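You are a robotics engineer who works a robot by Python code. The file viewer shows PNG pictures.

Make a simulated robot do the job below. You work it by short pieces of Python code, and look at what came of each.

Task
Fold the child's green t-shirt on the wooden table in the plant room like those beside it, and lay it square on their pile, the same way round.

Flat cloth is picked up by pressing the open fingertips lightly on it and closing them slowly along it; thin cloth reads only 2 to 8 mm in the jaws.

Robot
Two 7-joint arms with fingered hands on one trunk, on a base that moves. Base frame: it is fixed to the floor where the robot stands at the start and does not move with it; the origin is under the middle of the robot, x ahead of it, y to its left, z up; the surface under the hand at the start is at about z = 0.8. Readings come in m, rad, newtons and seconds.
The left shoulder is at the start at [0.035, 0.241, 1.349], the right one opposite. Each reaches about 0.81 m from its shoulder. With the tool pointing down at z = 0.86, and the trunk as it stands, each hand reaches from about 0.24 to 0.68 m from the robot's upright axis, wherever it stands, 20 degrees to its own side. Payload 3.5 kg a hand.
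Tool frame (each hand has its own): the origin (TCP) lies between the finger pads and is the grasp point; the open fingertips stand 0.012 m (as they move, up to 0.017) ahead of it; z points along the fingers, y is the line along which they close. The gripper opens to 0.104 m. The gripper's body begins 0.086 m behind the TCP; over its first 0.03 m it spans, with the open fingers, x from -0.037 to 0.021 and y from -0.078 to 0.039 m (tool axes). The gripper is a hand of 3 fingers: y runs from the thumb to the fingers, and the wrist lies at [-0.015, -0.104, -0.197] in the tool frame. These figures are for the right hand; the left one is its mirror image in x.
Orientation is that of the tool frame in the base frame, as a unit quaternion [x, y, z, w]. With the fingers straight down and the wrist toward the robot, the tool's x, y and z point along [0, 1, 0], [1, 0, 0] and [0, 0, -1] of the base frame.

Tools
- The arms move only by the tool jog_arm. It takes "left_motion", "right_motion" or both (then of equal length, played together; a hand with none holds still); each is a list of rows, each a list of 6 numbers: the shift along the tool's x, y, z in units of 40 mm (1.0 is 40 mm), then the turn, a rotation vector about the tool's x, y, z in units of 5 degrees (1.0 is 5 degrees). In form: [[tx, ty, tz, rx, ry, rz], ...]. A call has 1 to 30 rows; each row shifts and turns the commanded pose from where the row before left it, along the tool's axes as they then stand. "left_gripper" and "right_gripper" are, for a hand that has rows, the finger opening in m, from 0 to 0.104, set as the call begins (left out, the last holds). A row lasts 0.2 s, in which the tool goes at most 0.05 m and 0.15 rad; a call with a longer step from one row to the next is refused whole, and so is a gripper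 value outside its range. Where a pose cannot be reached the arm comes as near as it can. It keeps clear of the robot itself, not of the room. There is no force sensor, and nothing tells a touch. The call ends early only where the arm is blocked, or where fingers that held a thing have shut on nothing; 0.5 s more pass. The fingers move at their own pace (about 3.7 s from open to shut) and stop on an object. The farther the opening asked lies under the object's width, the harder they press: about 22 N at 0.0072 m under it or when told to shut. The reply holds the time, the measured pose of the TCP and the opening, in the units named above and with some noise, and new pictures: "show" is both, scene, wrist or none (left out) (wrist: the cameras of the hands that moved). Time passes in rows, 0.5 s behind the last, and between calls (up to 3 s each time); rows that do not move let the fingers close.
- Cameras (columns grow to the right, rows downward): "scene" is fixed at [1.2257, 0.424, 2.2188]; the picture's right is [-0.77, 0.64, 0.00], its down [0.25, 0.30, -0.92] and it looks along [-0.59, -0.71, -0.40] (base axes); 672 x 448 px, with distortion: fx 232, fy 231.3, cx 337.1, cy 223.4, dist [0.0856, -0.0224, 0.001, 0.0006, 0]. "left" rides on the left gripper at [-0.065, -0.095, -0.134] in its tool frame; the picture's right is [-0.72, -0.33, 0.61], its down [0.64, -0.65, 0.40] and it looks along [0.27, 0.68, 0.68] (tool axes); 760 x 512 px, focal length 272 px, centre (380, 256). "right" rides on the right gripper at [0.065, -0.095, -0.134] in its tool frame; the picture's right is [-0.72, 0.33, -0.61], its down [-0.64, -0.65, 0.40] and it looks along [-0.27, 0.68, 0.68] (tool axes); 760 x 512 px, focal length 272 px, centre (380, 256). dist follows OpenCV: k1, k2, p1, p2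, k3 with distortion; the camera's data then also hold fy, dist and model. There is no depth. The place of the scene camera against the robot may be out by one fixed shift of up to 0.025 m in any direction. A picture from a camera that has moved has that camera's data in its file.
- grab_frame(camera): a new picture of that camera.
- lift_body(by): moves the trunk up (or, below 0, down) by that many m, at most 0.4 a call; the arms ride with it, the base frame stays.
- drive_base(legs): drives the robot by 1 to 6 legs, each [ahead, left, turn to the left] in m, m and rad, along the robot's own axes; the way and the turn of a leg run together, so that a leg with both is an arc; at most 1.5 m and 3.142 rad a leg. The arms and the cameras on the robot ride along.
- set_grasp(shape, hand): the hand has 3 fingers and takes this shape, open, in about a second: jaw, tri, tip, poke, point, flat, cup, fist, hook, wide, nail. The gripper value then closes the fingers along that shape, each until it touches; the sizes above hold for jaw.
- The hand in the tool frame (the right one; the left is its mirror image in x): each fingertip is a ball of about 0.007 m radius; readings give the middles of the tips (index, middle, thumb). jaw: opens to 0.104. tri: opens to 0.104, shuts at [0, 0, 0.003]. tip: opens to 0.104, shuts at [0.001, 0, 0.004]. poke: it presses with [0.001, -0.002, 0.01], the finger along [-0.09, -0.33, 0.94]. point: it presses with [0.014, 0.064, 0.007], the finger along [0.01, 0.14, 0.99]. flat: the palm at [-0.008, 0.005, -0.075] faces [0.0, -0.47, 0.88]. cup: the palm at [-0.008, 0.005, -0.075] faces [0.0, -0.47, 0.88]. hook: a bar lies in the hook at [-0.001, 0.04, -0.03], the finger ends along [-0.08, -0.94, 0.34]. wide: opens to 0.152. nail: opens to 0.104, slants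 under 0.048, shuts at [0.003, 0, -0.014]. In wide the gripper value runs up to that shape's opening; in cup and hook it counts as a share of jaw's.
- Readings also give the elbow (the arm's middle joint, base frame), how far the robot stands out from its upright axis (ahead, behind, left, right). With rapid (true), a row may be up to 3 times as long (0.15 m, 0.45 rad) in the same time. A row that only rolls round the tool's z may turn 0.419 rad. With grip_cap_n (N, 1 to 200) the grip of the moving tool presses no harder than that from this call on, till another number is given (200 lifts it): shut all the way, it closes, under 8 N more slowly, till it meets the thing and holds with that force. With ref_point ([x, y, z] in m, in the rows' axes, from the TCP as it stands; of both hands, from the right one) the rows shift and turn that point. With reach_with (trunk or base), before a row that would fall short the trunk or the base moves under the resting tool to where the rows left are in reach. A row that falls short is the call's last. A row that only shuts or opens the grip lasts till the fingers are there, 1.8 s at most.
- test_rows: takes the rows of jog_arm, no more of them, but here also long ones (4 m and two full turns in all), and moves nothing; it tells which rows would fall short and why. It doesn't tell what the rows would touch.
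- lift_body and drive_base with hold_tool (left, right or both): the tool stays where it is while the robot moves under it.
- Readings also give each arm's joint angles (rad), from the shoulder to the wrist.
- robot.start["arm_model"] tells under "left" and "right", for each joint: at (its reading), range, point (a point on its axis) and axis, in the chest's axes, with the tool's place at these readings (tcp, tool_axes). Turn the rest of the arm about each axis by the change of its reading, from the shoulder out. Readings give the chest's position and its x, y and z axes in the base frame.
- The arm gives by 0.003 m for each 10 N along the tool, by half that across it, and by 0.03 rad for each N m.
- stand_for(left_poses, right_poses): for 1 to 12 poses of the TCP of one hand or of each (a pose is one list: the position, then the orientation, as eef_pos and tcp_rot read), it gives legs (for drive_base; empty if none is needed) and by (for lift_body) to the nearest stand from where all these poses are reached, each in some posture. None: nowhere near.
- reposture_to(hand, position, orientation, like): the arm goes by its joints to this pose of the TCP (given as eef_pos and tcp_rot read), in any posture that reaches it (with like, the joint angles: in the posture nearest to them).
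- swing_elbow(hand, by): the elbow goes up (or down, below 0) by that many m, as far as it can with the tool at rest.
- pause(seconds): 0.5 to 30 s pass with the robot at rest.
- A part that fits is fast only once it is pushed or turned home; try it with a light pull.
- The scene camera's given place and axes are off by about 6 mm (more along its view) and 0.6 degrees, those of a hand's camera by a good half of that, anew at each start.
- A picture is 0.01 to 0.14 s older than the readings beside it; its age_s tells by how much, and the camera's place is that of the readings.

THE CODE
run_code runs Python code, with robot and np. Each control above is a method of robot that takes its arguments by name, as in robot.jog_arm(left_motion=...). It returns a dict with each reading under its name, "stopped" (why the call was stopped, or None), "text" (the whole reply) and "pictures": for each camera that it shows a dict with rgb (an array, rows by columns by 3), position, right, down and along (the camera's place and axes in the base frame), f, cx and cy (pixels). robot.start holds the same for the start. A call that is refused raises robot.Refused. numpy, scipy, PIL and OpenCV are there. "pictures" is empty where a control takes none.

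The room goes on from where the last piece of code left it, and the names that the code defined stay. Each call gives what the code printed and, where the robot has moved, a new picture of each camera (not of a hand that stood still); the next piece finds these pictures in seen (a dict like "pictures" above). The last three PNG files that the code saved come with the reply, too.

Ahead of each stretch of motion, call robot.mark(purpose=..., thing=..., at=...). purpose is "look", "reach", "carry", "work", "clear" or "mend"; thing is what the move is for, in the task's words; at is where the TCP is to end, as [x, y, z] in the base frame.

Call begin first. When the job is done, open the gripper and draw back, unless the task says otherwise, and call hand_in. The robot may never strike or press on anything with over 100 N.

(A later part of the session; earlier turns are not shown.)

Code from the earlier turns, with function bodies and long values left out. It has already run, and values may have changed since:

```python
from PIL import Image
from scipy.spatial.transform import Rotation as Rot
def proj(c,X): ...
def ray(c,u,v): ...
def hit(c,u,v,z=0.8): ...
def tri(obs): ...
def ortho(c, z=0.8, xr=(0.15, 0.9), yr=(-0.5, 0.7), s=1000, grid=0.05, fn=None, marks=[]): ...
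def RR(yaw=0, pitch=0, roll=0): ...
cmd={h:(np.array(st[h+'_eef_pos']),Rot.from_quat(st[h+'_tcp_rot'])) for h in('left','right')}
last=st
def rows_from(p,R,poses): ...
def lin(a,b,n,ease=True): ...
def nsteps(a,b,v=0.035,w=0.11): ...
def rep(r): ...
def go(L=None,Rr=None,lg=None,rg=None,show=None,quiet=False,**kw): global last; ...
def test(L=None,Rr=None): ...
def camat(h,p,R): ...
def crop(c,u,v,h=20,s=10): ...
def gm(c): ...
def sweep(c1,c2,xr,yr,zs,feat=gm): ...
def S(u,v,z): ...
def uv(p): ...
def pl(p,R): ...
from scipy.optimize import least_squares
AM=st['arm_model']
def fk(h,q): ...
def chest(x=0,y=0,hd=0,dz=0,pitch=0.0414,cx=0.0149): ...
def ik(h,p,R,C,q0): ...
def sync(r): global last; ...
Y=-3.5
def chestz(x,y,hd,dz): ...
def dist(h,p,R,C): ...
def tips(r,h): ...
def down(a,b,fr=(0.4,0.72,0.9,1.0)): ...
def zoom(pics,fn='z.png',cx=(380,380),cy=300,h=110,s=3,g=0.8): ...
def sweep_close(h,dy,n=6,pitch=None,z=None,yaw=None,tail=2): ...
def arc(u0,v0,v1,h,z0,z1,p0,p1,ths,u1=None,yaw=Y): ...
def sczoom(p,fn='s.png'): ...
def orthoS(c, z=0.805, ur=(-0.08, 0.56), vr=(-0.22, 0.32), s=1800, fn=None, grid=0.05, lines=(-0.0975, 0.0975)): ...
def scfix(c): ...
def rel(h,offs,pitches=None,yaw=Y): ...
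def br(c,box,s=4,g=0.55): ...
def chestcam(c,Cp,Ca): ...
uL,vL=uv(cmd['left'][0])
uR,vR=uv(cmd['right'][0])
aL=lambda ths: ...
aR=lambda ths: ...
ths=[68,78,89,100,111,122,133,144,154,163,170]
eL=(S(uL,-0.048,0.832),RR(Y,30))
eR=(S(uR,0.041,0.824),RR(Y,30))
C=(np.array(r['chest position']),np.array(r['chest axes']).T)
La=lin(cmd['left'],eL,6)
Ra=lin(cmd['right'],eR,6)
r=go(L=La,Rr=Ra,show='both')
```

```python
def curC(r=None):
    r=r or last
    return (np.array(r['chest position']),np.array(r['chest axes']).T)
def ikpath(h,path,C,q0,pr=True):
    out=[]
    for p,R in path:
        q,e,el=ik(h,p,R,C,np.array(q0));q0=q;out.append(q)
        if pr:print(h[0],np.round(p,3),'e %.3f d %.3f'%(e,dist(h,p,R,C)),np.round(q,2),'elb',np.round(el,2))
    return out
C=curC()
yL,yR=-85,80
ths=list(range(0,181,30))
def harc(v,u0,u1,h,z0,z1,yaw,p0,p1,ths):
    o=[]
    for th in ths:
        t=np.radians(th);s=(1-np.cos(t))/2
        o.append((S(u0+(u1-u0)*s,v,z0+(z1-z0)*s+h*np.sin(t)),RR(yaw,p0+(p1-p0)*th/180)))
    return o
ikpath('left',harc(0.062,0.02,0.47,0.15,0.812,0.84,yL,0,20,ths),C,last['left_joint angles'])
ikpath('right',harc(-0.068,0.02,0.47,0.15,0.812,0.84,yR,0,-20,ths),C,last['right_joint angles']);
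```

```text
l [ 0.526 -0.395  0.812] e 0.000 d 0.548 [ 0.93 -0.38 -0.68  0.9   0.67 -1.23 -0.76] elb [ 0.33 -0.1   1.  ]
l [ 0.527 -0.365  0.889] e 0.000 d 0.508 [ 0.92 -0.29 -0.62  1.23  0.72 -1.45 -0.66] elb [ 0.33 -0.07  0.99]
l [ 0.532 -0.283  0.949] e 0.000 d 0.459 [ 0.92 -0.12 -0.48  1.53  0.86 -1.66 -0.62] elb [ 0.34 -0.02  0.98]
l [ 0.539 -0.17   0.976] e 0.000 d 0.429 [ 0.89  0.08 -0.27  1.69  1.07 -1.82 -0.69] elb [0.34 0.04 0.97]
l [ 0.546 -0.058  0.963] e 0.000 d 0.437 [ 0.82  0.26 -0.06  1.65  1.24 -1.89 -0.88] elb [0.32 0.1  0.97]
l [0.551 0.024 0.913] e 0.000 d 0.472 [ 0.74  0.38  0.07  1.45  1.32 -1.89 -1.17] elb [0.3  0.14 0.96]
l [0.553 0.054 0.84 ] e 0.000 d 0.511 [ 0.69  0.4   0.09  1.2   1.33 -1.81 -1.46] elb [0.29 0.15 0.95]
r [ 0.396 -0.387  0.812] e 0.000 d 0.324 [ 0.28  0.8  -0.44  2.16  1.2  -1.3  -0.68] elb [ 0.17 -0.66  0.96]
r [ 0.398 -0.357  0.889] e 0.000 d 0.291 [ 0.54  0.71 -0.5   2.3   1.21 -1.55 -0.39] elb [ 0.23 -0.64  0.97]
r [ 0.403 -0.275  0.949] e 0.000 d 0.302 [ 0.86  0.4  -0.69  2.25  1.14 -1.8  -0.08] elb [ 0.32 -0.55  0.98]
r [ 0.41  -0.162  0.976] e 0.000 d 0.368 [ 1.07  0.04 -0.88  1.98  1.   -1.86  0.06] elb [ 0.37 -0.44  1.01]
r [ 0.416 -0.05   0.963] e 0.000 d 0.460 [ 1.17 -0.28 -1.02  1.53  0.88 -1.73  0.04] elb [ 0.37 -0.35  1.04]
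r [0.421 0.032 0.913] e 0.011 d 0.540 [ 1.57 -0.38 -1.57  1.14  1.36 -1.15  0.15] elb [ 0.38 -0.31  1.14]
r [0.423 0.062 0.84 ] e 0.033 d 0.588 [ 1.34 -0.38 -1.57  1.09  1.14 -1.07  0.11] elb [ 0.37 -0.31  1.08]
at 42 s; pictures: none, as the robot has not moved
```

```python
def margin(h,q):
    rg=np.array(AM[h]['range']);m=np.minimum(q-rg[:,0],rg[:,1]-q);return m.min(),int(m.argmin())+1
def ikm(h,p,R,C,q0):
    # IK that prefers the middle of the ranges
    pc=C[1].T@(np.array(p)-C[0]);Rc=C[1].T@R.as_matrix();rg=np.array(AM[h]['range'])
    q0=np.clip(q0,rg[:,0]+.03,rg[:,1]-.03)
    def f(q):
        a,b,_=fk(h,q);m=np.minimum(q-rg[:,0],rg[:,1]-q)
        return np.r_[(a-pc)*20,Rot.from_matrix(b@Rc.T).as_rotvec()*4,(q-q0)*0.005,np.maximum(0,0.3-m)*0.1]
    s=least_squares(f,q0,bounds=(rg[:,0]+.005,rg[:,1]-.005),max_nfev=40)
    a,b,pts=fk(h,s.x)
    return s.x,np.linalg.norm(a-pc),C[1]@pts[3]+C[0]
qn=np.array([0.6,0.3,-0.5,1.6,0.2,-1.4,0.5])
def chk(C,items):
    s=''
    for h,p,R in items:
        q,e,el=ikm(h,p,R,C,qn);m,j=margin(h,q);s+=' | %s e%.3f m%.2f(j%d) d%.2f'%(h[0],e,m,j,dist(h,p,R,C))
    return s
def chestz(x,y,hd,dz): return chest(x,y,hd,dz,pitch=0.0414-dz*0.63,cx=0.0149-dz*0.235)
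for yl,yr in((56,101),(46,101)):
  for x,y,hd,dz in((0.045,-0.21,0,-0.1),(0.0,-0.3,0,-0.1),(0.0,-0.3,20,-0.1),(0.0,-0.2,20,-0.1),(0.0,-0.2,30,-0.1),(0.04,-0.1,25,-0.1),(0.0,-0.3,20,-0.03)):
    C=chestz(x,y,hd,dz)
    print(yl,yr,x,y,hd,dz,chk(C,[('left',S(.26,-.07,.812),RR(yl)),('right',S(.26,.065,.812),RR(yr)),('left',S(.36,-.07,1.08),RR(yl-20,20)),('right',S(.36,.065,1.08),RR(yr-20,20))]))
```

```text
56 101 0.045 -0.21 0 -0.1  | l e0.000 m0.17(j2) d0.42 | r e0.000 m0.32(j2) d0.57 | l e0.001 m0.01(j4) d0.24 | r e0.000 m0.35(j2) d0.49
56 101 0.0 -0.3 0 -0.1  | l e0.000 m0.28(j6) d0.40 | r e0.029 m0.03(j2) d0.64 | l e0.005 m0.01(j4) d0.23 | r e0.000 m0.05(j2) d0.58
56 101 0.0 -0.3 20 -0.1  | l e0.000 m0.26(j6) d0.47 | r e0.000 m0.46(j2) d0.56 | l e0.000 m0.15(j6) d0.31 | r e0.000 m0.42(j2) d0.49
56 101 0.0 -0.2 20 -0.1  | l e0.000 m0.12(j2) d0.51 | r e0.000 m0.76(j6) d0.52 | l e0.000 m0.29(j6) d0.35 | r e0.000 m0.59(j6) d0.44
56 101 0.0 -0.2 30 -0.1  | l e0.006 m0.01(j2) d0.54 | r e0.000 m0.94(j6) d0.49 | l e0.000 m0.27(j2) d0.38 | r e0.000 m0.54(j6) d0.40
56 101 0.04 -0.1 25 -0.1  | l e0.026 m0.01(j2) d0.56 | r e0.000 m0.88(j6) d0.45 | l e0.000 m0.01(j2) d0.39 | r e0.000 m0.44(j6) d0.35
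56 101 0.0 -0.3 20 -0.03  | l e0.000 m0.29(j2) d0.52 | r e0.014 m0.16(j4) d0.61 | l e0.000 m0.25(j6) d0.34 | r e0.000 m0.44(j2) d0.52
46 101 0.045 -0.21 0 -0.1  | l e0.000 m0.24(j6) d0.41 | r e0.000 m0.32(j2) d0.57 | l e0.013 m0.01(j4) d0.21 | r e0.000 m0.35(j2) d0.49
46 101 0.0 -0.3 0 -0.1  | l e0.000 m0.30(j6) d0.39 | r e0.029 m0.03(j2) d0.64 | l e0.016 m0.01(j4) d0.21 | r e0.000 m0.05(j2) d0.58
46 101 0.0 -0.3 20 -0.1  | l e0.000 m0.30(j2) d0.45 | r e0.000 m0.46(j2) d0.56 | l e0.000 m0.17(j6) d0.29 | r e0.000 m0.42(j2) d0.49
46 101 0.0 -0.2 20 -0.1  | l e0.000 m0.20(j2) d0.50 | r e0.000 m0.76(j6) d0.52 | l e0.000 m0.29(j6) d0.33 | r e0.000 m0.59(j6) d0.44
46 101 0.0 -0.2 30 -0.1  | l e0.000 m0.02(j2) d0.52 | r e0.000 m0.94(j6) d0.49 | l e0.000 m0.29(j6) d0.36 | r e0.000 m0.54(j6) d0.40
46 101 0.04 -0.1 25 -0.1  | l e0.018 m0.01(j2) d0.54 | r e0.000 m0.88(j6) d0.45 | l e0.000 m0.10(j2) d0.37 | r e0.000 m0.44(j6) d0.35
46 101 0.0 -0.3 20 -0.03  | l e0.000 m0.30(j2) d0.50 | r e0.014 m0.16(j4) d0.61 | l e0.000 m0.28(j6) d0.32 | r e0.000 m0.44(j2) d0.52
at 42 s; pictures: none, as the robot has not moved
```

```python
from scipy.interpolate import PchipInterpolator
def spline(ts,ws,N=None):
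    # ws rows: x,y,z,yaw,pitch[,roll]; ts in rows
    f=PchipInterpolator(ts,np.array(ws,float));o=[]
    for t in range(1,int(ts[-1])+1):
        w=f(t);o.append((w[:3].copy(),RR(*w[3:])))
    return o
def W(p,yaw,pit,roll=0): return [*p,yaw,pit,roll]
def steps(h,path):
    rs=np.array(rows_from(*cmd[h],path));return round(np.linalg.norm(rs[:,:3],axis=1).max()*.04,3),round(np.radians(np.linalg.norm(rs[:,3:],axis=1).max()*5),3)
pL,pR=cmd['left'][0],cmd['right'][0]
La=spline([0,3,6,9,14,21],[W(pL,Y,30),W(pL+[-0.001,0,0.005],Y,30),W(pL+[-0.012,0,0.026],Y,28),W(pL+[0.015,-0.03,0.06],Y-12,14),W(S(.2,.03,.905),-48,3),W(S(.008,.066,.845),yL,0)])
Ra=spline([0,3,6,9,14,21],[W(pR,Y,30),W(pR+[-0.001,0,0.005],Y,30),W(pR+[-0.012,0,0.026],Y,28),W(pR+[-0.03,-0.005,0.055],Y+12,16),W(S(.005,-.03,.885),42,4),W(S(.008,-.072,.845),yR,0)])
print(steps('left',La),steps('right',Ra))
C=curC();print([round(dist('left',p,R,C),3) for p,R in La]);print([round(dist('right',p,R,C),3) for p,R in Ra])
test(L=La+[(S(.008,.066,.81),RR(yL))],Rr=Ra+[(S(.008,-.072,.81),RR(yR))])
```

```text
(np.float64(0.032), np.float64(0.13)) (np.float64(0.013), np.float64(0.135))
[np.float64(0.266), np.float64(0.264), np.float64(0.262), np.float64(0.256), np.float64(0.246), np.float64(0.236), np.float64(0.225), np.float64(0.223), np.float64(0.234), np.float64(0.252), np.float64(0.277), np.float64(0.306), np.float64(0.336), np.float64(0.362), np.float64(0.387), np.float64(0.412), np.float64(0.439), np.float64(0.466), np.float64(0.493), np.float64(0.521), np.float64(0.549)]
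[np.float64(0.311), np.float64(0.31), np.float64(0.308), np.float64(0.302), np.float64(0.293), np.float64(0.283), np.float64(0.269), np.float64(0.255), np.float64(0.249), np.float64(0.247), np.float64(0.248), np.float64(0.252), np.float64(0.257), np.float64(0.262), np.float64(0.267), np.float64(0.273), np.float64(0.279), np.float64(0.285), np.float64(0.292), np.float64(0.299), np.float64(0.306)]
left hand would fall short: row 7, 8, 9 (row 7: joint 4 at its end (1 is at the shoulder); short by 0.013 m and 0.07 rad; another posture of the arm reaches the last pose; with reach_with the robot looks for a place from which the rows are in reach)
left fingertips at the last pose, as now bent (base frame): [[0.523, -0.411, 0.806], [0.542, -0.406, 0.807], [0.529, -0.401, 0.807]]
right fingertips at the last pose, as now bent (base frame): [[0.385, -0.394, 0.806], [0.4, -0.397, 0.805], [0.389, -0.409, 0.806]]
at 42 s; pictures: scene
```

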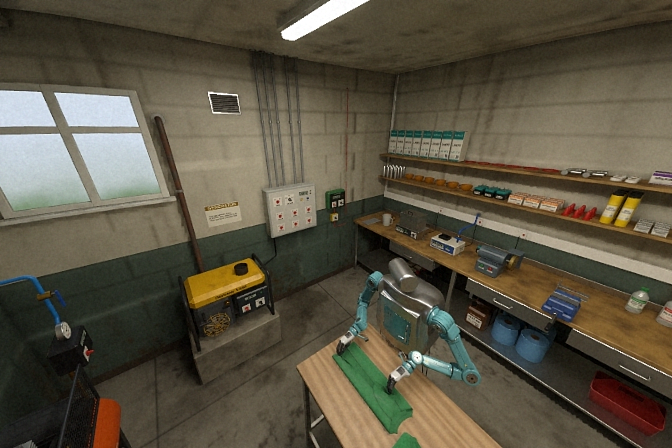

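```python
La=spline([0,3,6,9,14,21],[W(pL,Y,30),W(pL+[-0.001,0,0.004],Y,30),W(pL+[-0.001,-0.002,0.022],Y,29),W(pL+[0.028,-0.032,0.055],Y-12,12),W(S(.2,.035,.905),-48,3),W(S(.008,.066,.845),yL,0)])
print([round(float(dist('left',p,R,C)),3) for p,R in La],steps('left',La))
t=test(L=La,Rr=Ra)
if t['text'].startswith('every'):
    robot.mark(purpose='clear',thing='far side of the green t-shirt',at=[float(x) for x in La[8][0]])
    r=go(L=La[:10],Rr=Ra[:10],lg=0.029,rg=0.029,show='both')
    orthoS(scfix(r['pictures']['scene']),fn='a.png',vr=(-0.16,0.2))
    orthoS(r['pictures']['left'],z=0.815,fn='b.png',vr=(-0.16,0.2))
```

```text
[0.266, 0.264, 0.263, 0.259, 0.253, 0.247, 0.237, 0.237, 0.25, 0.267, 0.29, 0.316, 0.342, 0.367, 0.39, 0.415, 0.44, 0.467, 0.494, 0.521, 0.549] (np.float64(0.032), np.float64(0.153))
every row is in reach
left fingertips at the last pose, as now bent (base frame): [[0.523, -0.41, 0.842], [0.542, -0.406, 0.843], [0.529, -0.401, 0.843]]
right fingertips at the last pose, as now bent (base frame): [[0.385, -0.394, 0.841], [0.4, -0.397, 0.84], [0.389, -0.409, 0.841]]
Traceback (most recent call last):
  File "code32", line 7, in <module>
    r=go(L=La[:10],Rr=Ra[:10],lg=0.029,rg=0.029,show='both')
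  File "code4", line 40, in go
    r=robot.jog_arm(**a,**kw)
Refused: row 8 steps farther than a row can; nothing moved
at 42 s; pictures: scene
```

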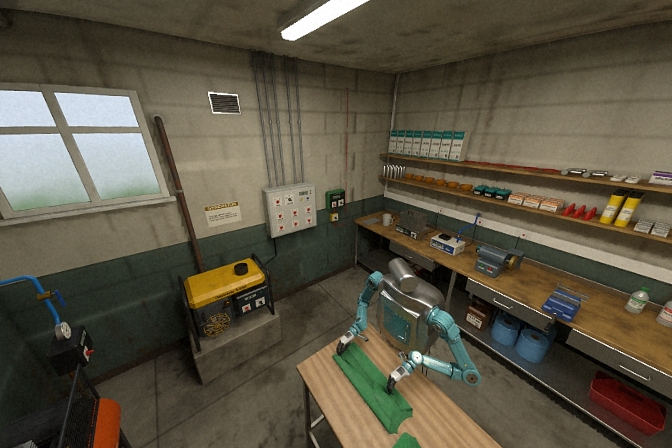

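```python
La=spline([0,3,6,9,14,21],[W(pL,Y,30),W(pL+[-0.001,0,0.004],Y,30),W(pL+[0.001,-0.003,0.021],Y,28),W(pL+[0.031,-0.034,0.053],Y-11,13),W(S(.2,.035,.905),-48,3),W(S(.008,.066,.845),yL,0)])
print([round(float(dist('left',p,R,C)),3) for p,R in La],steps('left',La))
t=test(L=La,Rr=Ra)
if t['text'].startswith('every'):
    robot.mark(purpose='clear',thing='far side of the green t-shirt',at=[float(x) for x in La[11][0]])
    r=go(L=La[:12],Rr=Ra[:12],lg=0.029,rg=0.029,show='both')
    orthoS(scfix(r['pictures']['scene']),fn='a.png',vr=(-0.16,0.2))
    orthoS(r['pictures']['left'],z=0.815,fn='b.png',vr=(-0.16,0.2))
```

```text
[0.266, 0.264, 0.263, 0.259, 0.254, 0.247, 0.24, 0.241, 0.253, 0.269, 0.29, 0.316, 0.342, 0.367, 0.39, 0.415, 0.44, 0.467, 0.494, 0.521, 0.549] (np.float64(0.032), np.float64(0.134))
every row is in reach
left fingertips at the last pose, as now bent (base frame): [[0.523, -0.411, 0.841], [0.542, -0.406, 0.842], [0.529, -0.401, 0.842]]
right fingertips at the last pose, as now bent (base frame): [[0.385, -0.394, 0.841], [0.4, -0.397, 0.84], [0.389, -0.409, 0.841]]
t 45.5 stopped None
left [ 0.496  -0.1561  0.902 ] err mm [-0.2 -0.4  1.1] rot err deg [ 0.2 -0.  -0.1] w 0.0287 q [0.672, 0.396, -0.728, 2.197, 0.463, -1.534, 0.407] elb [0.28, 0.128, 0.94]
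right [ 0.4494 -0.4014  0.8841] err mm [0.  0.8 0.1] rot err deg [ 0.  -0.2 -0.1] w 0.029 q [0.264, 0.873, -0.401, 2.45, 0.602, -1.239, 0.44] elb [0.167, -0.676, 0.979]
chest [0.0981, -0.2113, 1.1798] base [0.0435, -0.2096, -0.006]
at 45 s; pictures: scene, right, left, a.png, b.png
```

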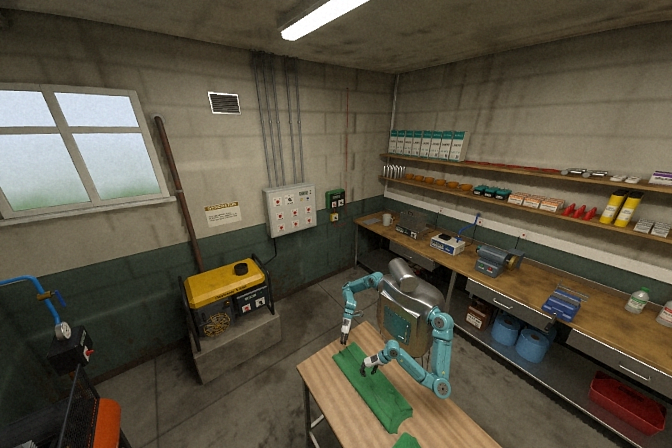

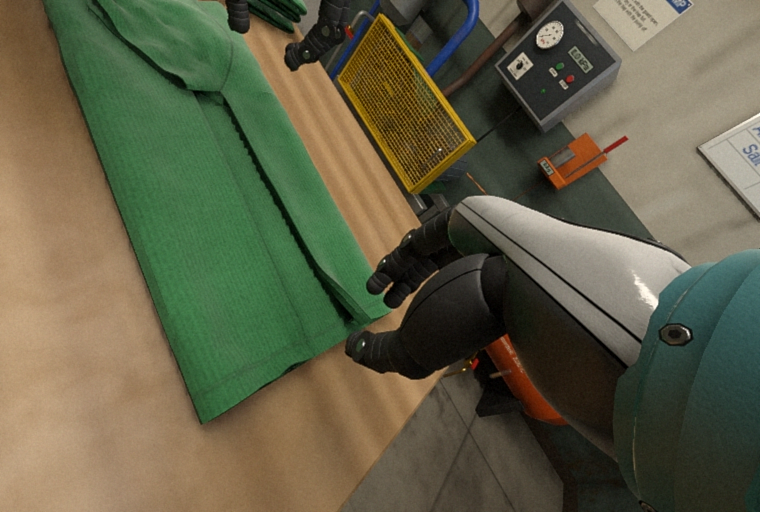

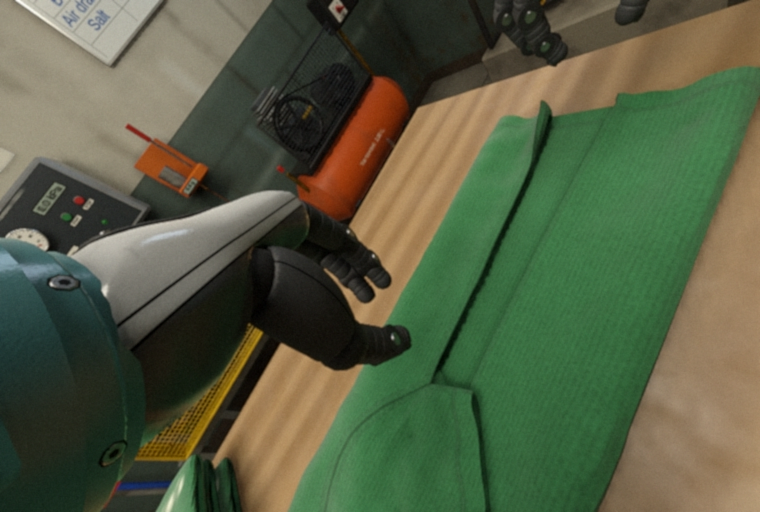

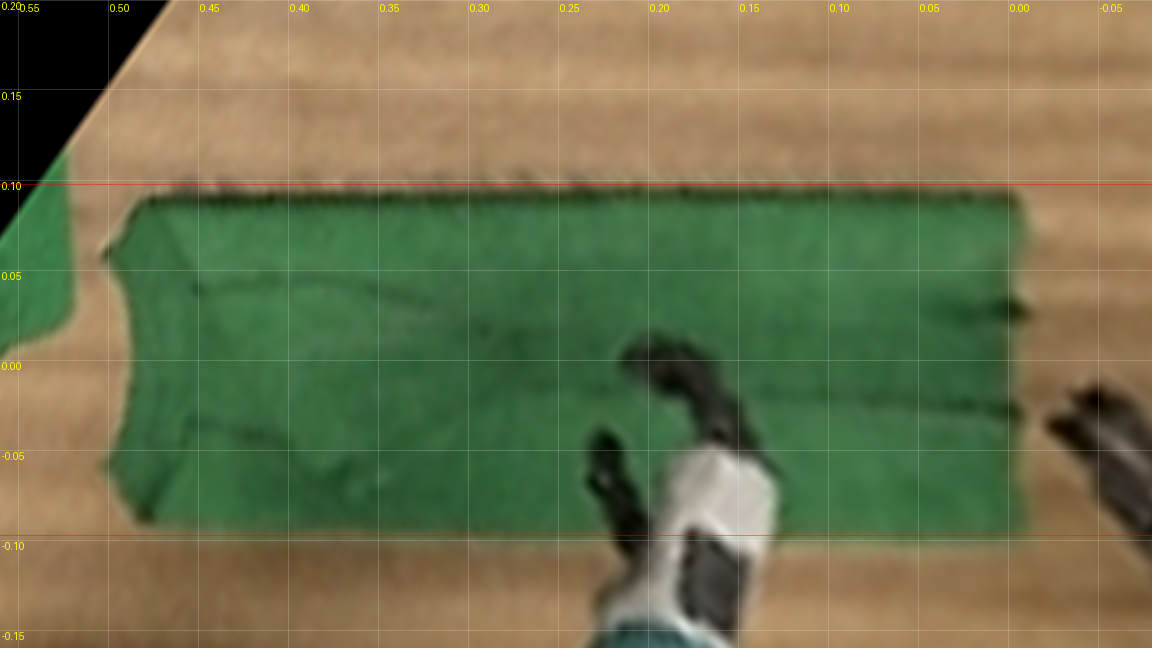

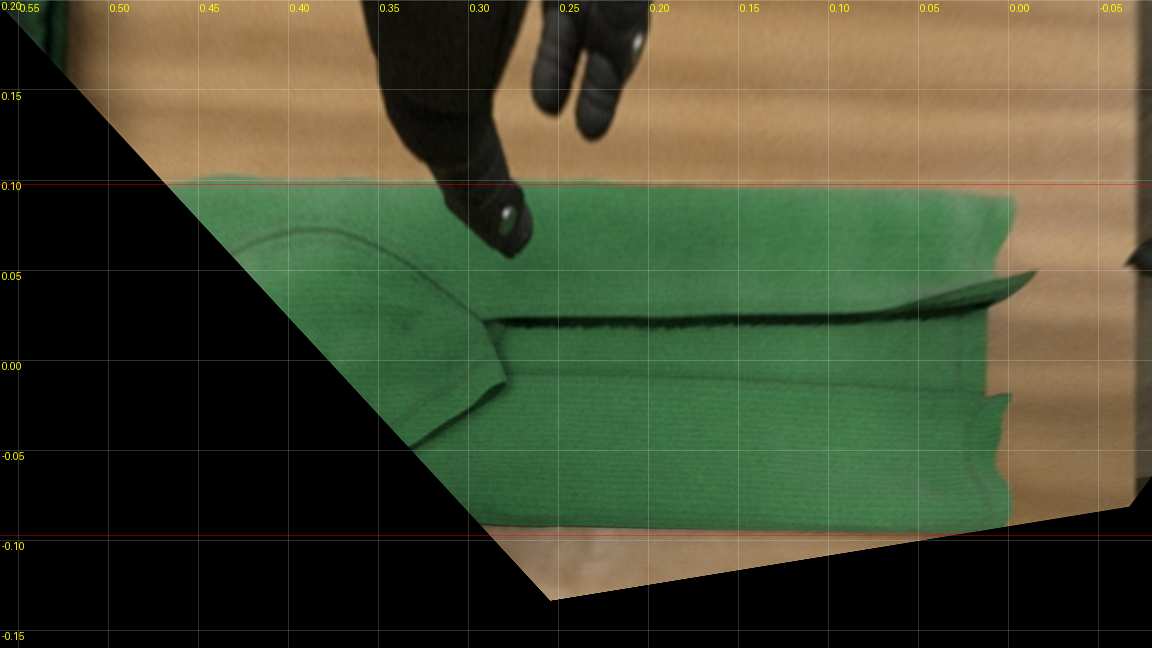

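```python
V7=dict(seen)
Image.fromarray(br(V7['right'],(30,0,290,140),4,0.8)).save('z.png')
robot.mark(purpose='reach',thing='hem of the green t-shirt',at=[float(x) for x in La[-1][0]])
r=go(L=La[12:],Rr=Ra[12:],show='both')
V8=r['pictures']
ortho(V8['left'],z=0.808,xr=(0.34,0.60),yr=(-0.48,-0.26),s=3000,grid=0.02,fn='a.png',marks=tips(r,'left'))
ortho(V8['right'],z=0.808,xr=(0.32,0.58),yr=(-0.48,-0.26),s=3000,grid=0.02,fn='b.png',marks=tips(r,'right'));
```

```text
t 47.7 stopped None
left [ 0.5294 -0.408   0.8453] err mm [ 0.5 -1.   0.3] rot err deg [-0.1 -0.2  0. ] w 0.0287 q [1.232, -0.253, -1.227, 0.883, 1.218, -1.019, -0.524] elb [0.375, -0.073, 1.052]
right [ 0.3906 -0.3979  0.8445] err mm [-0.5  0.7 -0.5] rot err deg [ 0.4  0.1 -0.1] w 0.029 q [0.428, 1.012, -0.581, 2.234, 1.344, -1.155, -0.583] elb [0.188, -0.7, 1.017]
chest [0.0981, -0.2112, 1.1799] base [0.0435, -0.2095, -0.006]
at 48 s; pictures: scene, right, left, z.png, a.png, b.png
```

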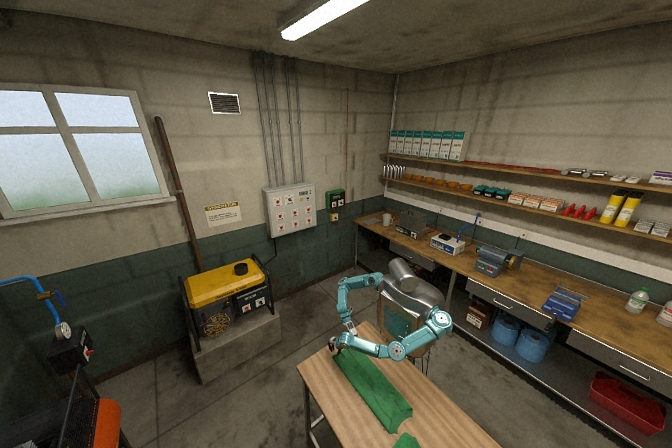

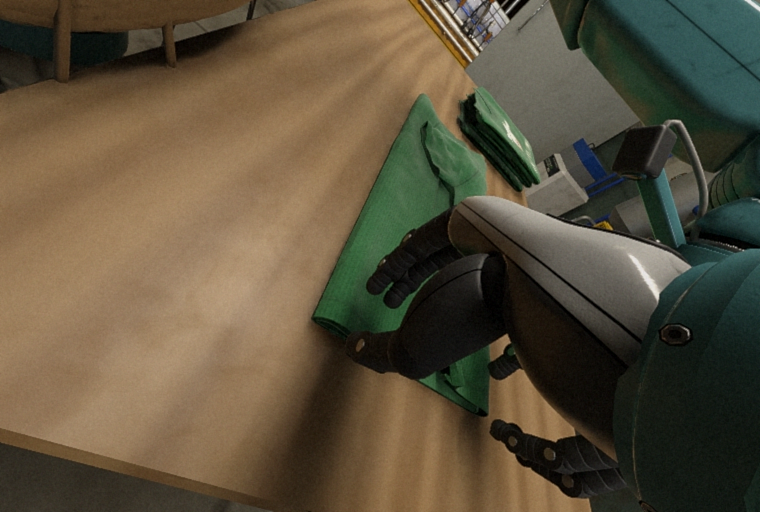

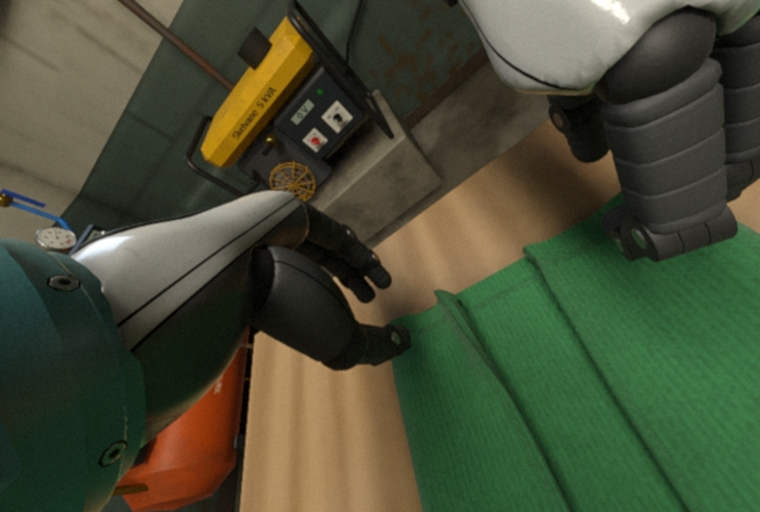

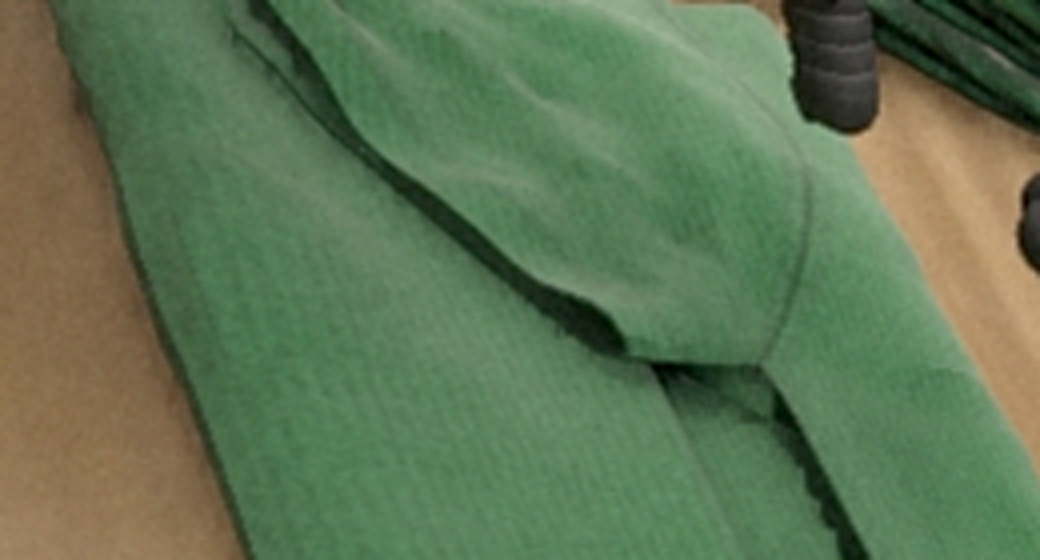

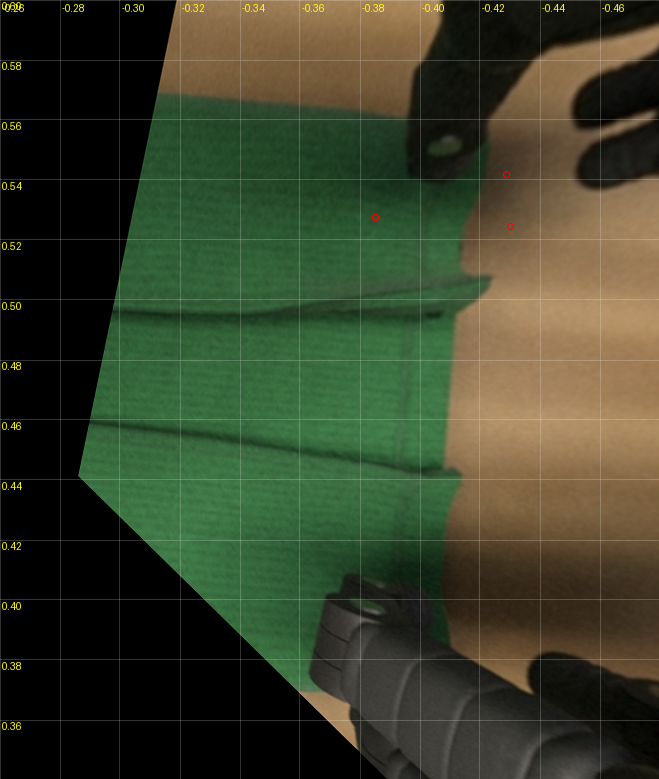

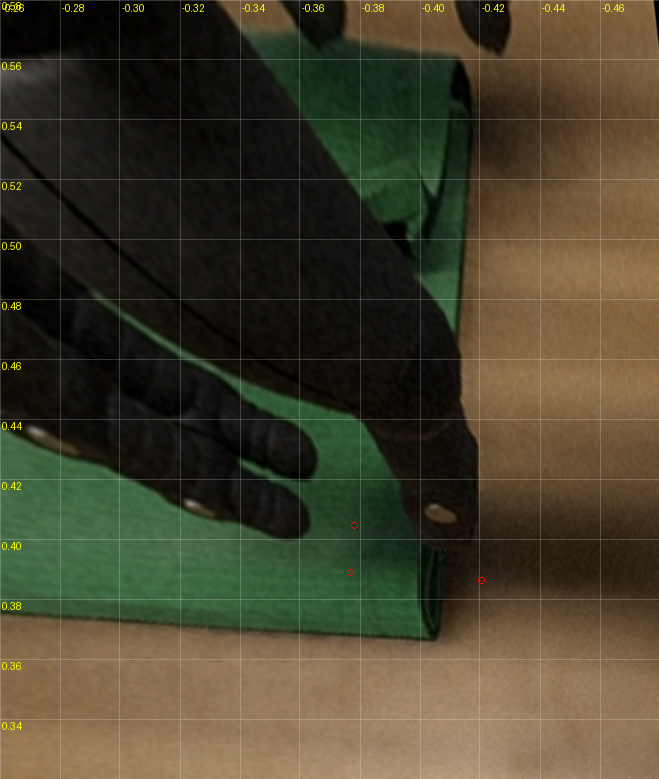

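```python
gL=(np.array([0.532,-0.4055,0.8102]),RR(yL,-1));gR=(np.array([0.392,-0.3965,0.8102]),RR(yR,4))
r=go(L=down(cmd['left'],gL),Rr=down(cmd['right'],gR))
r=go(L=sweep_close('left',-0.010,n=5),Rr=sweep_close('right',0.010,n=5),lg=0,rg=0,show='wrist')
print(r['left_fingertips'],r['right_fingertips']);zoom(r['pictures'],g=0.6)
```

```text
t 48.9 stopped None
left [ 0.5318 -0.4063  0.8138] err mm [-0.2 -0.8  3.6] rot err deg [ 0.3 -0.3 -0.2] w 0.0293 q [1.269, -0.286, -1.391, 0.744, 1.389, -0.908, -0.6] elb [0.373, -0.084, 1.059]
right [ 0.3919 -0.3955  0.8136] err mm [-0.1  1.   3.4] rot err deg [ 0.  -0.2 -0.1] w 0.0293 q [0.34, 0.998, -0.586, 2.152, 1.361, -1.037, -0.719] elb [0.174, -0.697, 1.008]
chest [0.0973, -0.2114, 1.1804] base [0.0435, -0.2096, -0.006]
t 51.0 stopped None
left [ 0.5309 -0.3964  0.8143] err mm [-0.2 -0.9  4.1] rot err deg [ 0.2 -0.3 -0.2] w 0.0 q [1.297, -0.23, -1.461, 0.826, 1.44, -0.881, -0.555] elb [0.381, -0.068, 1.062]
right [ 0.3941 -0.3846  0.8141] err mm [0.4 2.1 3.9] rot err deg [ 0.3 -0.4 -0. ] w 0.0 q [0.358, 0.967, -0.602, 2.155, 1.333, -1.045, -0.693] elb [0.179, -0.691, 1.001]
chest [0.0974, -0.211, 1.1799] base [0.0436, -0.2096, -0.006]
[[-0.0067, 0.0012, 0.0042], [0.0107, 0.0023, 0.003], [0.0007, -0.0103, 0.0032]] [[0.0064, 0.0031, 0.0036], [-0.0099, 0.0052, 0.0037], [0.0001, -0.0096, 0.0035]]
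at 51 s; pictures: scene, right, left, z.png
```

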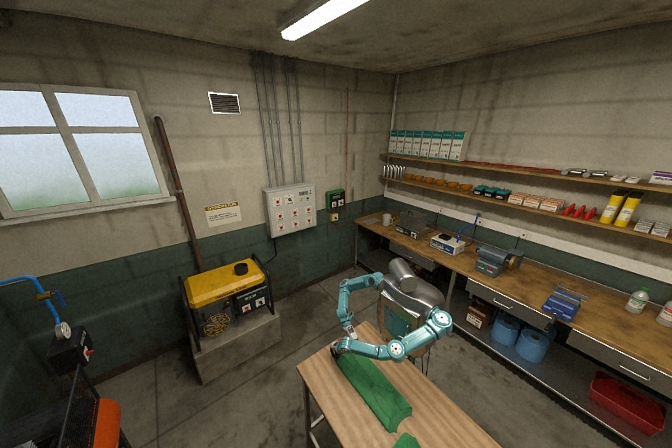

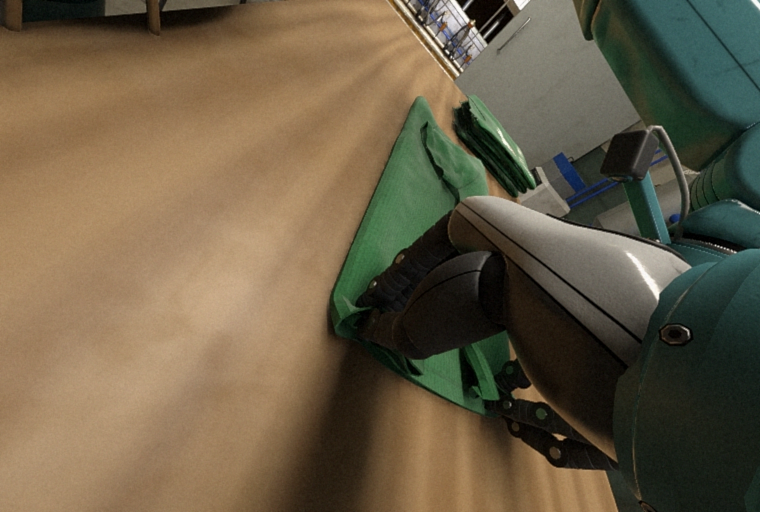

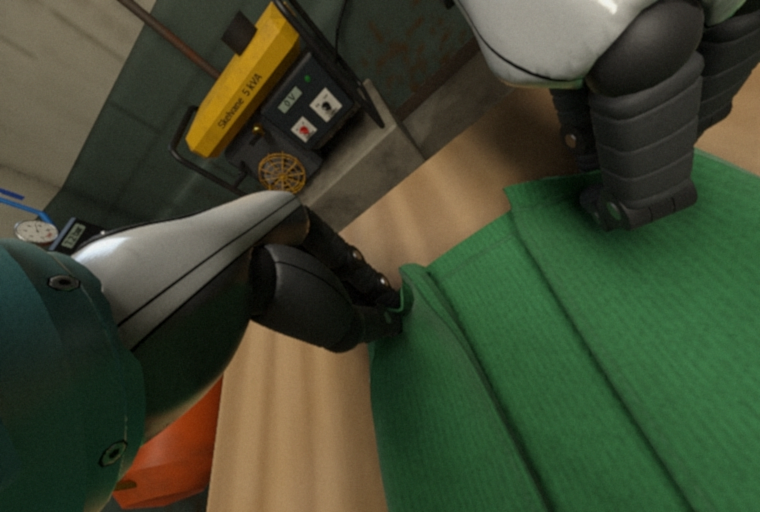

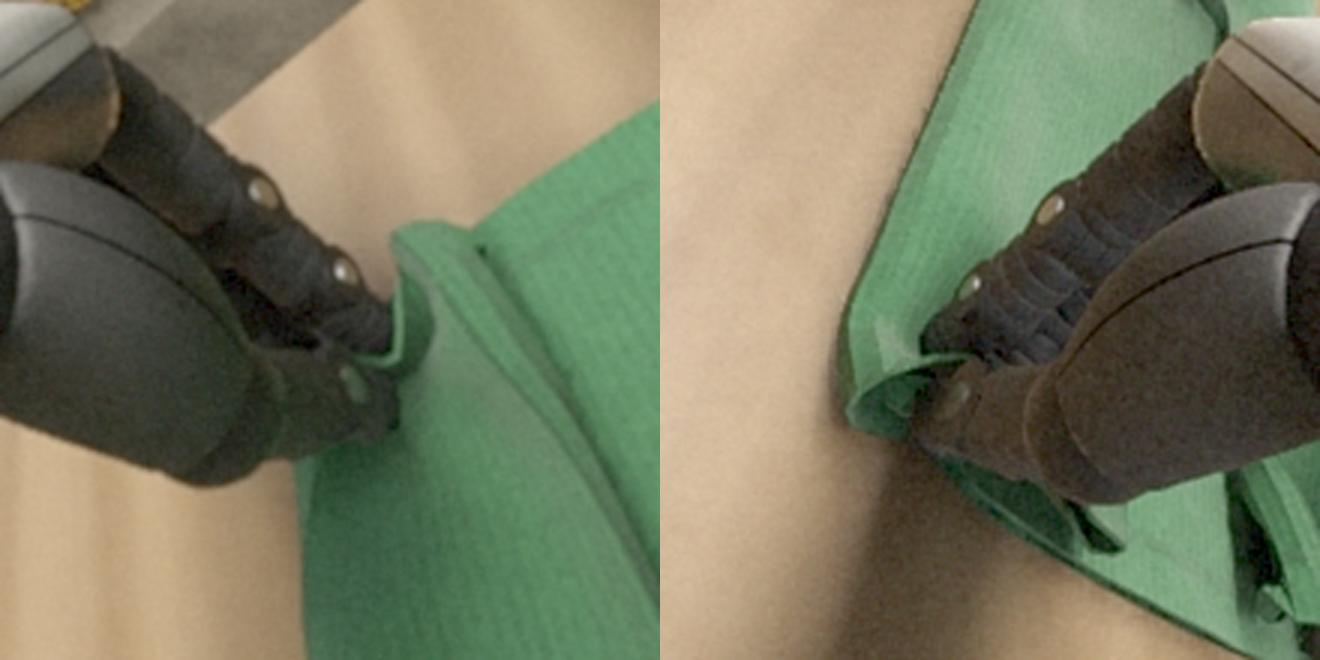

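```python
uL,vL=uv(cmd['left'][0]);uR,vR=uv(cmd['right'][0]);print(uL,vL,uR,vR)
hL_=lambda ths:harc(vL,uL,0.468,0.15,0.812,0.84,yL,-1,20,ths)
hR_=lambda ths:harc(vR,uR,0.468,0.15,0.812,0.84,yR,4,-20,ths)
robot.mark(purpose='work',thing='fold the green t-shirt in half, hem to collar',at=[float(x) for x in hL_([180])[0][0]])
ths=[3,8,15,23,31,38]
r=go(L=hL_(ths),Rr=hR_(ths),show='both')
zoom(r['pictures'],g=0.6,h=150,s=2);sczoom(r['pictures'])
```

```text
0.0196 0.0676 0.0201 -0.0701
t 52.9 stopped None
left [ 0.5336 -0.3488  0.9081] err mm [-0.5 -0.7  0.8] rot err deg [ 0.2 -0.3 -0.1] w 0.0 q [1.454, 0.058, -1.447, 1.278, 1.508, -0.923, -0.36] elb [0.411, 0.017, 1.101]
right [ 0.3965 -0.3388  0.9081] err mm [-0.2  0.5  0.8] rot err deg [ 0.   0.1 -0.1] w 0.0 q [0.703, 0.805, -0.665, 2.32, 1.281, -1.408, -0.274] elb [0.253, -0.657, 1.0]
chest [0.0982, -0.2119, 1.1799] base [0.0436, -0.2096, -0.006]
at 53 s; pictures: scene, right, left, z.png, s.png
```

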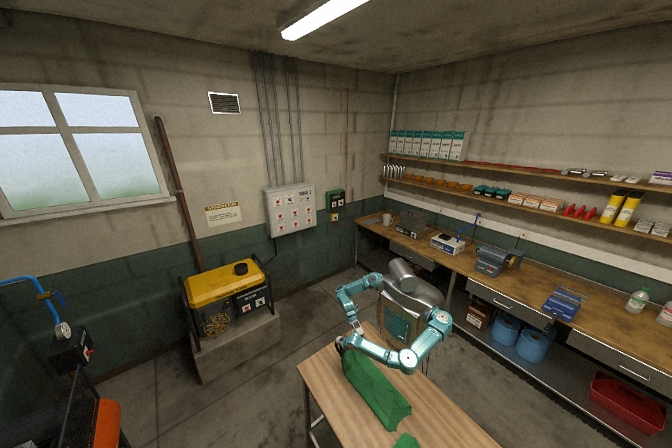

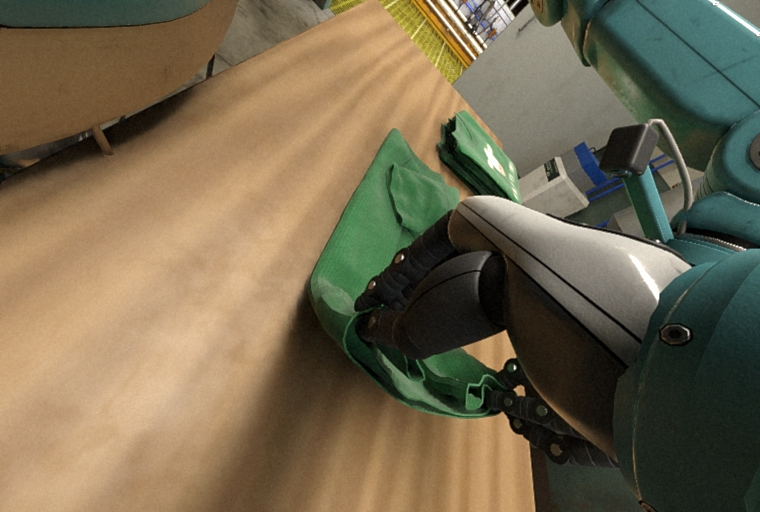

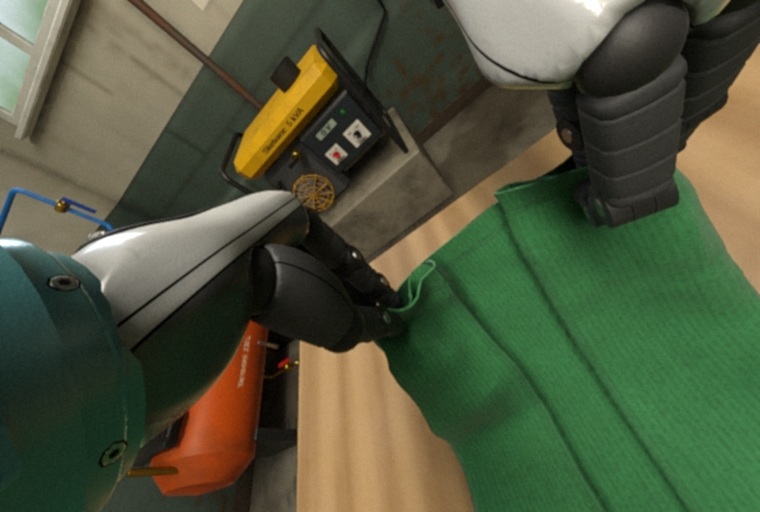

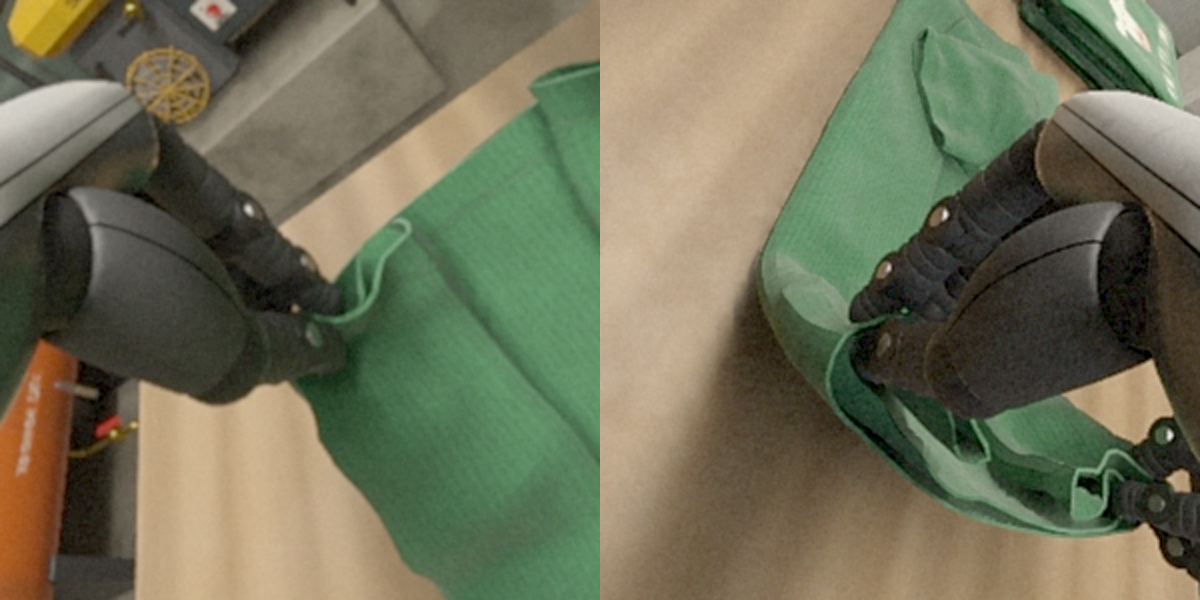

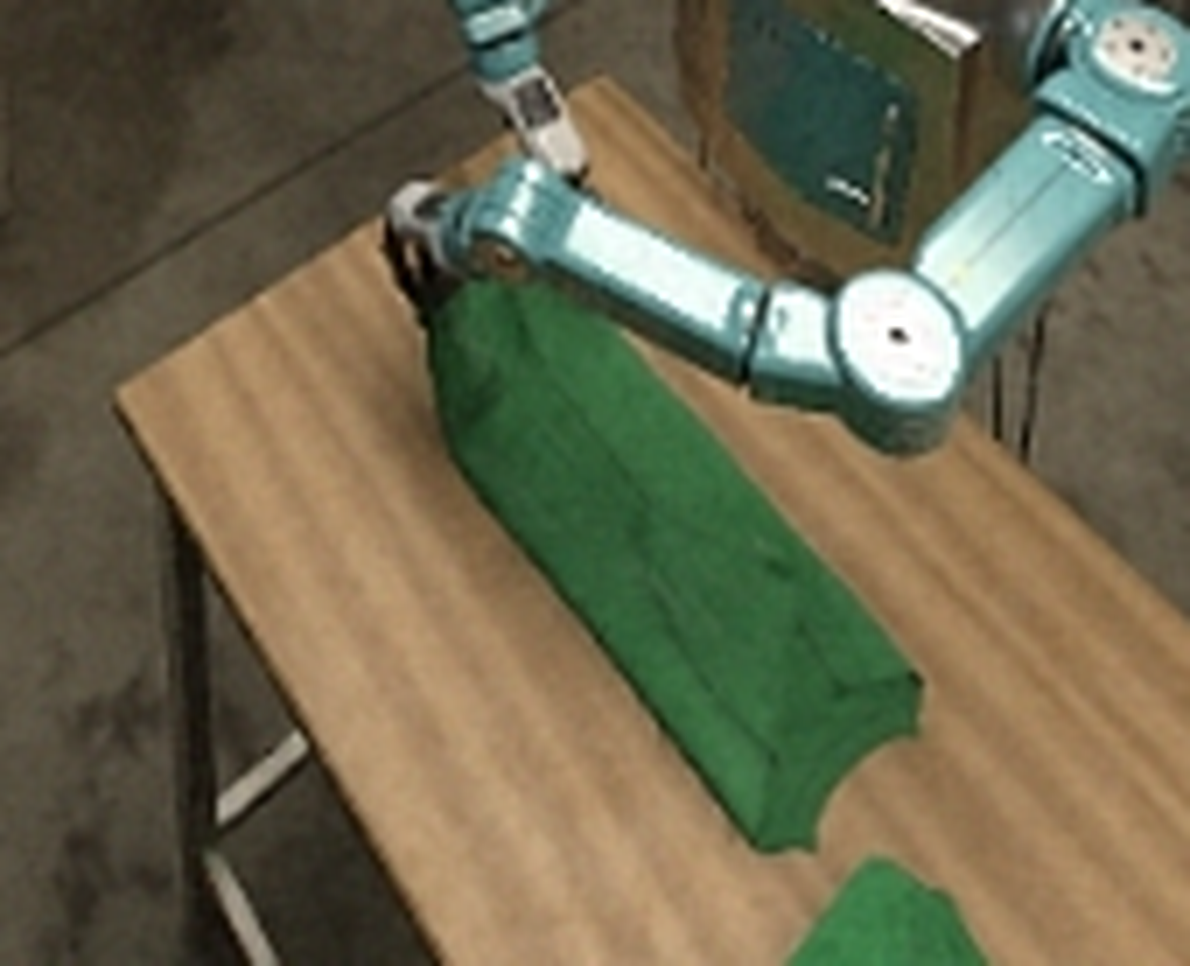

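```python
orthoS(scfix(seen['scene']),fn='a.png',vr=(-0.16,0.2))
def chestfrom(r,dx=0,dy=0,dh=0,dz=0):
    bx,by,_=r['robot x, y, heading'];b=np.array([bx,by,0]);Rz=Rot.from_euler('z',dh,degrees=True).as_matrix()
    p,A=curC(r);p=p+A[:,0]*np.array([1,1,0])*(-dz*0.235)+[0,0,dz];A=A@Rot.from_euler('y',-dz*0.63).as_matrix()
    return b+[dx,dy,0]+Rz@(p-b),Rz@A
for dx,dy,dh,dz in((0,0,0,0),(0,0,13,0),(0,0,18,0),(0,0.03,13,0)):
    C=chestfrom(last,dx,dy,dh,dz);print(dx,dy,dh,dz)
    for th in(60,90,120,150,180):
        print(' ',th,chk(C,[('left',*hL_([th])[0]),('right',*hR_([th])[0])]))
    print('  pick',chk(C,[('left',S(.25,-.07,.812),RR(50)),('right',S(.25,.065,.812),RR(104))]))
```

```text
0 0 0 0
  60  | l e0.000 m0.41(j2) d0.47 | r e0.000 m0.24(j4) d0.30
  90  | l e0.000 m0.30(j6) d0.44 | r e0.000 m0.30(j6) d0.36
  120  | l e0.000 m0.32(j6) d0.44 | r e0.000 m0.27(j2) d0.45
  150  | l e0.000 m0.37(j6) d0.48 | r e0.007 m0.01(j2) d0.54
  180  | l e0.000 m0.70(j6) d0.51 | r e0.030 m0.01(j2) d0.58
  pick  | l e0.000 m0.08(j2) d0.37 | r e0.000 m0.39(j2) d0.53
0 0 13 0
  60  | l e0.000 m0.28(j2) d0.52 | r e0.000 m0.02(j4) d0.24
  90  | l e0.000 m0.34(j2) d0.49 | r e0.000 m0.27(j4) d0.30
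  120  | l e0.000 m0.34(j6) d0.50 | r e0.000 m0.30(j6) d0.40
  150  | l e0.000 m0.39(j6) d0.52 | r e0.000 m0.26(j2) d0.49
  180  | l e0.000 m0.39(j6) d0.56 | r e0.000 m0.07(j2) d0.54
  pick  | l e0.000 m0.05(j2) d0.41 | r e0.000 m0.56(j6) d0.48
0 0 18 0
  60  | l e0.000 m0.17(j2) d0.54 | r e0.008 m0.01(j4) d0.22
  90  | l e0.000 m0.29(j2) d0.51 | r e0.000 m0.18(j4) d0.28
  120  | l e0.000 m0.35(j6) d0.52 | r e0.000 m0.30(j6) d0.38
  150  | l e0.000 m0.35(j6) d0.55 | r e0.000 m0.30(j2) d0.47
  180  | l e0.000 m0.39(j6) d0.58 | r e0.000 m0.21(j2) d0.52
  pick  | l e0.000 m0.03(j2) d0.43 | r e0.000 m0.57(j6) d0.45
0 0.03 13 0
  60  | l e0.000 m0.22(j2) d0.53 | r e0.001 m0.01(j4) d0.23
  90  | l e0.000 m0.34(j2) d0.50 | r e0.000 m0.20(j4) d0.29
  120  | l e0.000 m0.36(j6) d0.49 | r e0.000 m0.30(j6) d0.38
  150  | l e0.000 m0.41(j6) d0.52 | r e0.000 m0.32(j2) d0.46
  180  | l e0.000 m0.48(j6) d0.55 | r e0.000 m0.19(j2) d0.51
  pick  | l e0.000 m0.01(j2) d0.43 | r e0.000 m0.50(j6) d0.47
at 53 s; pictures: a.png
```

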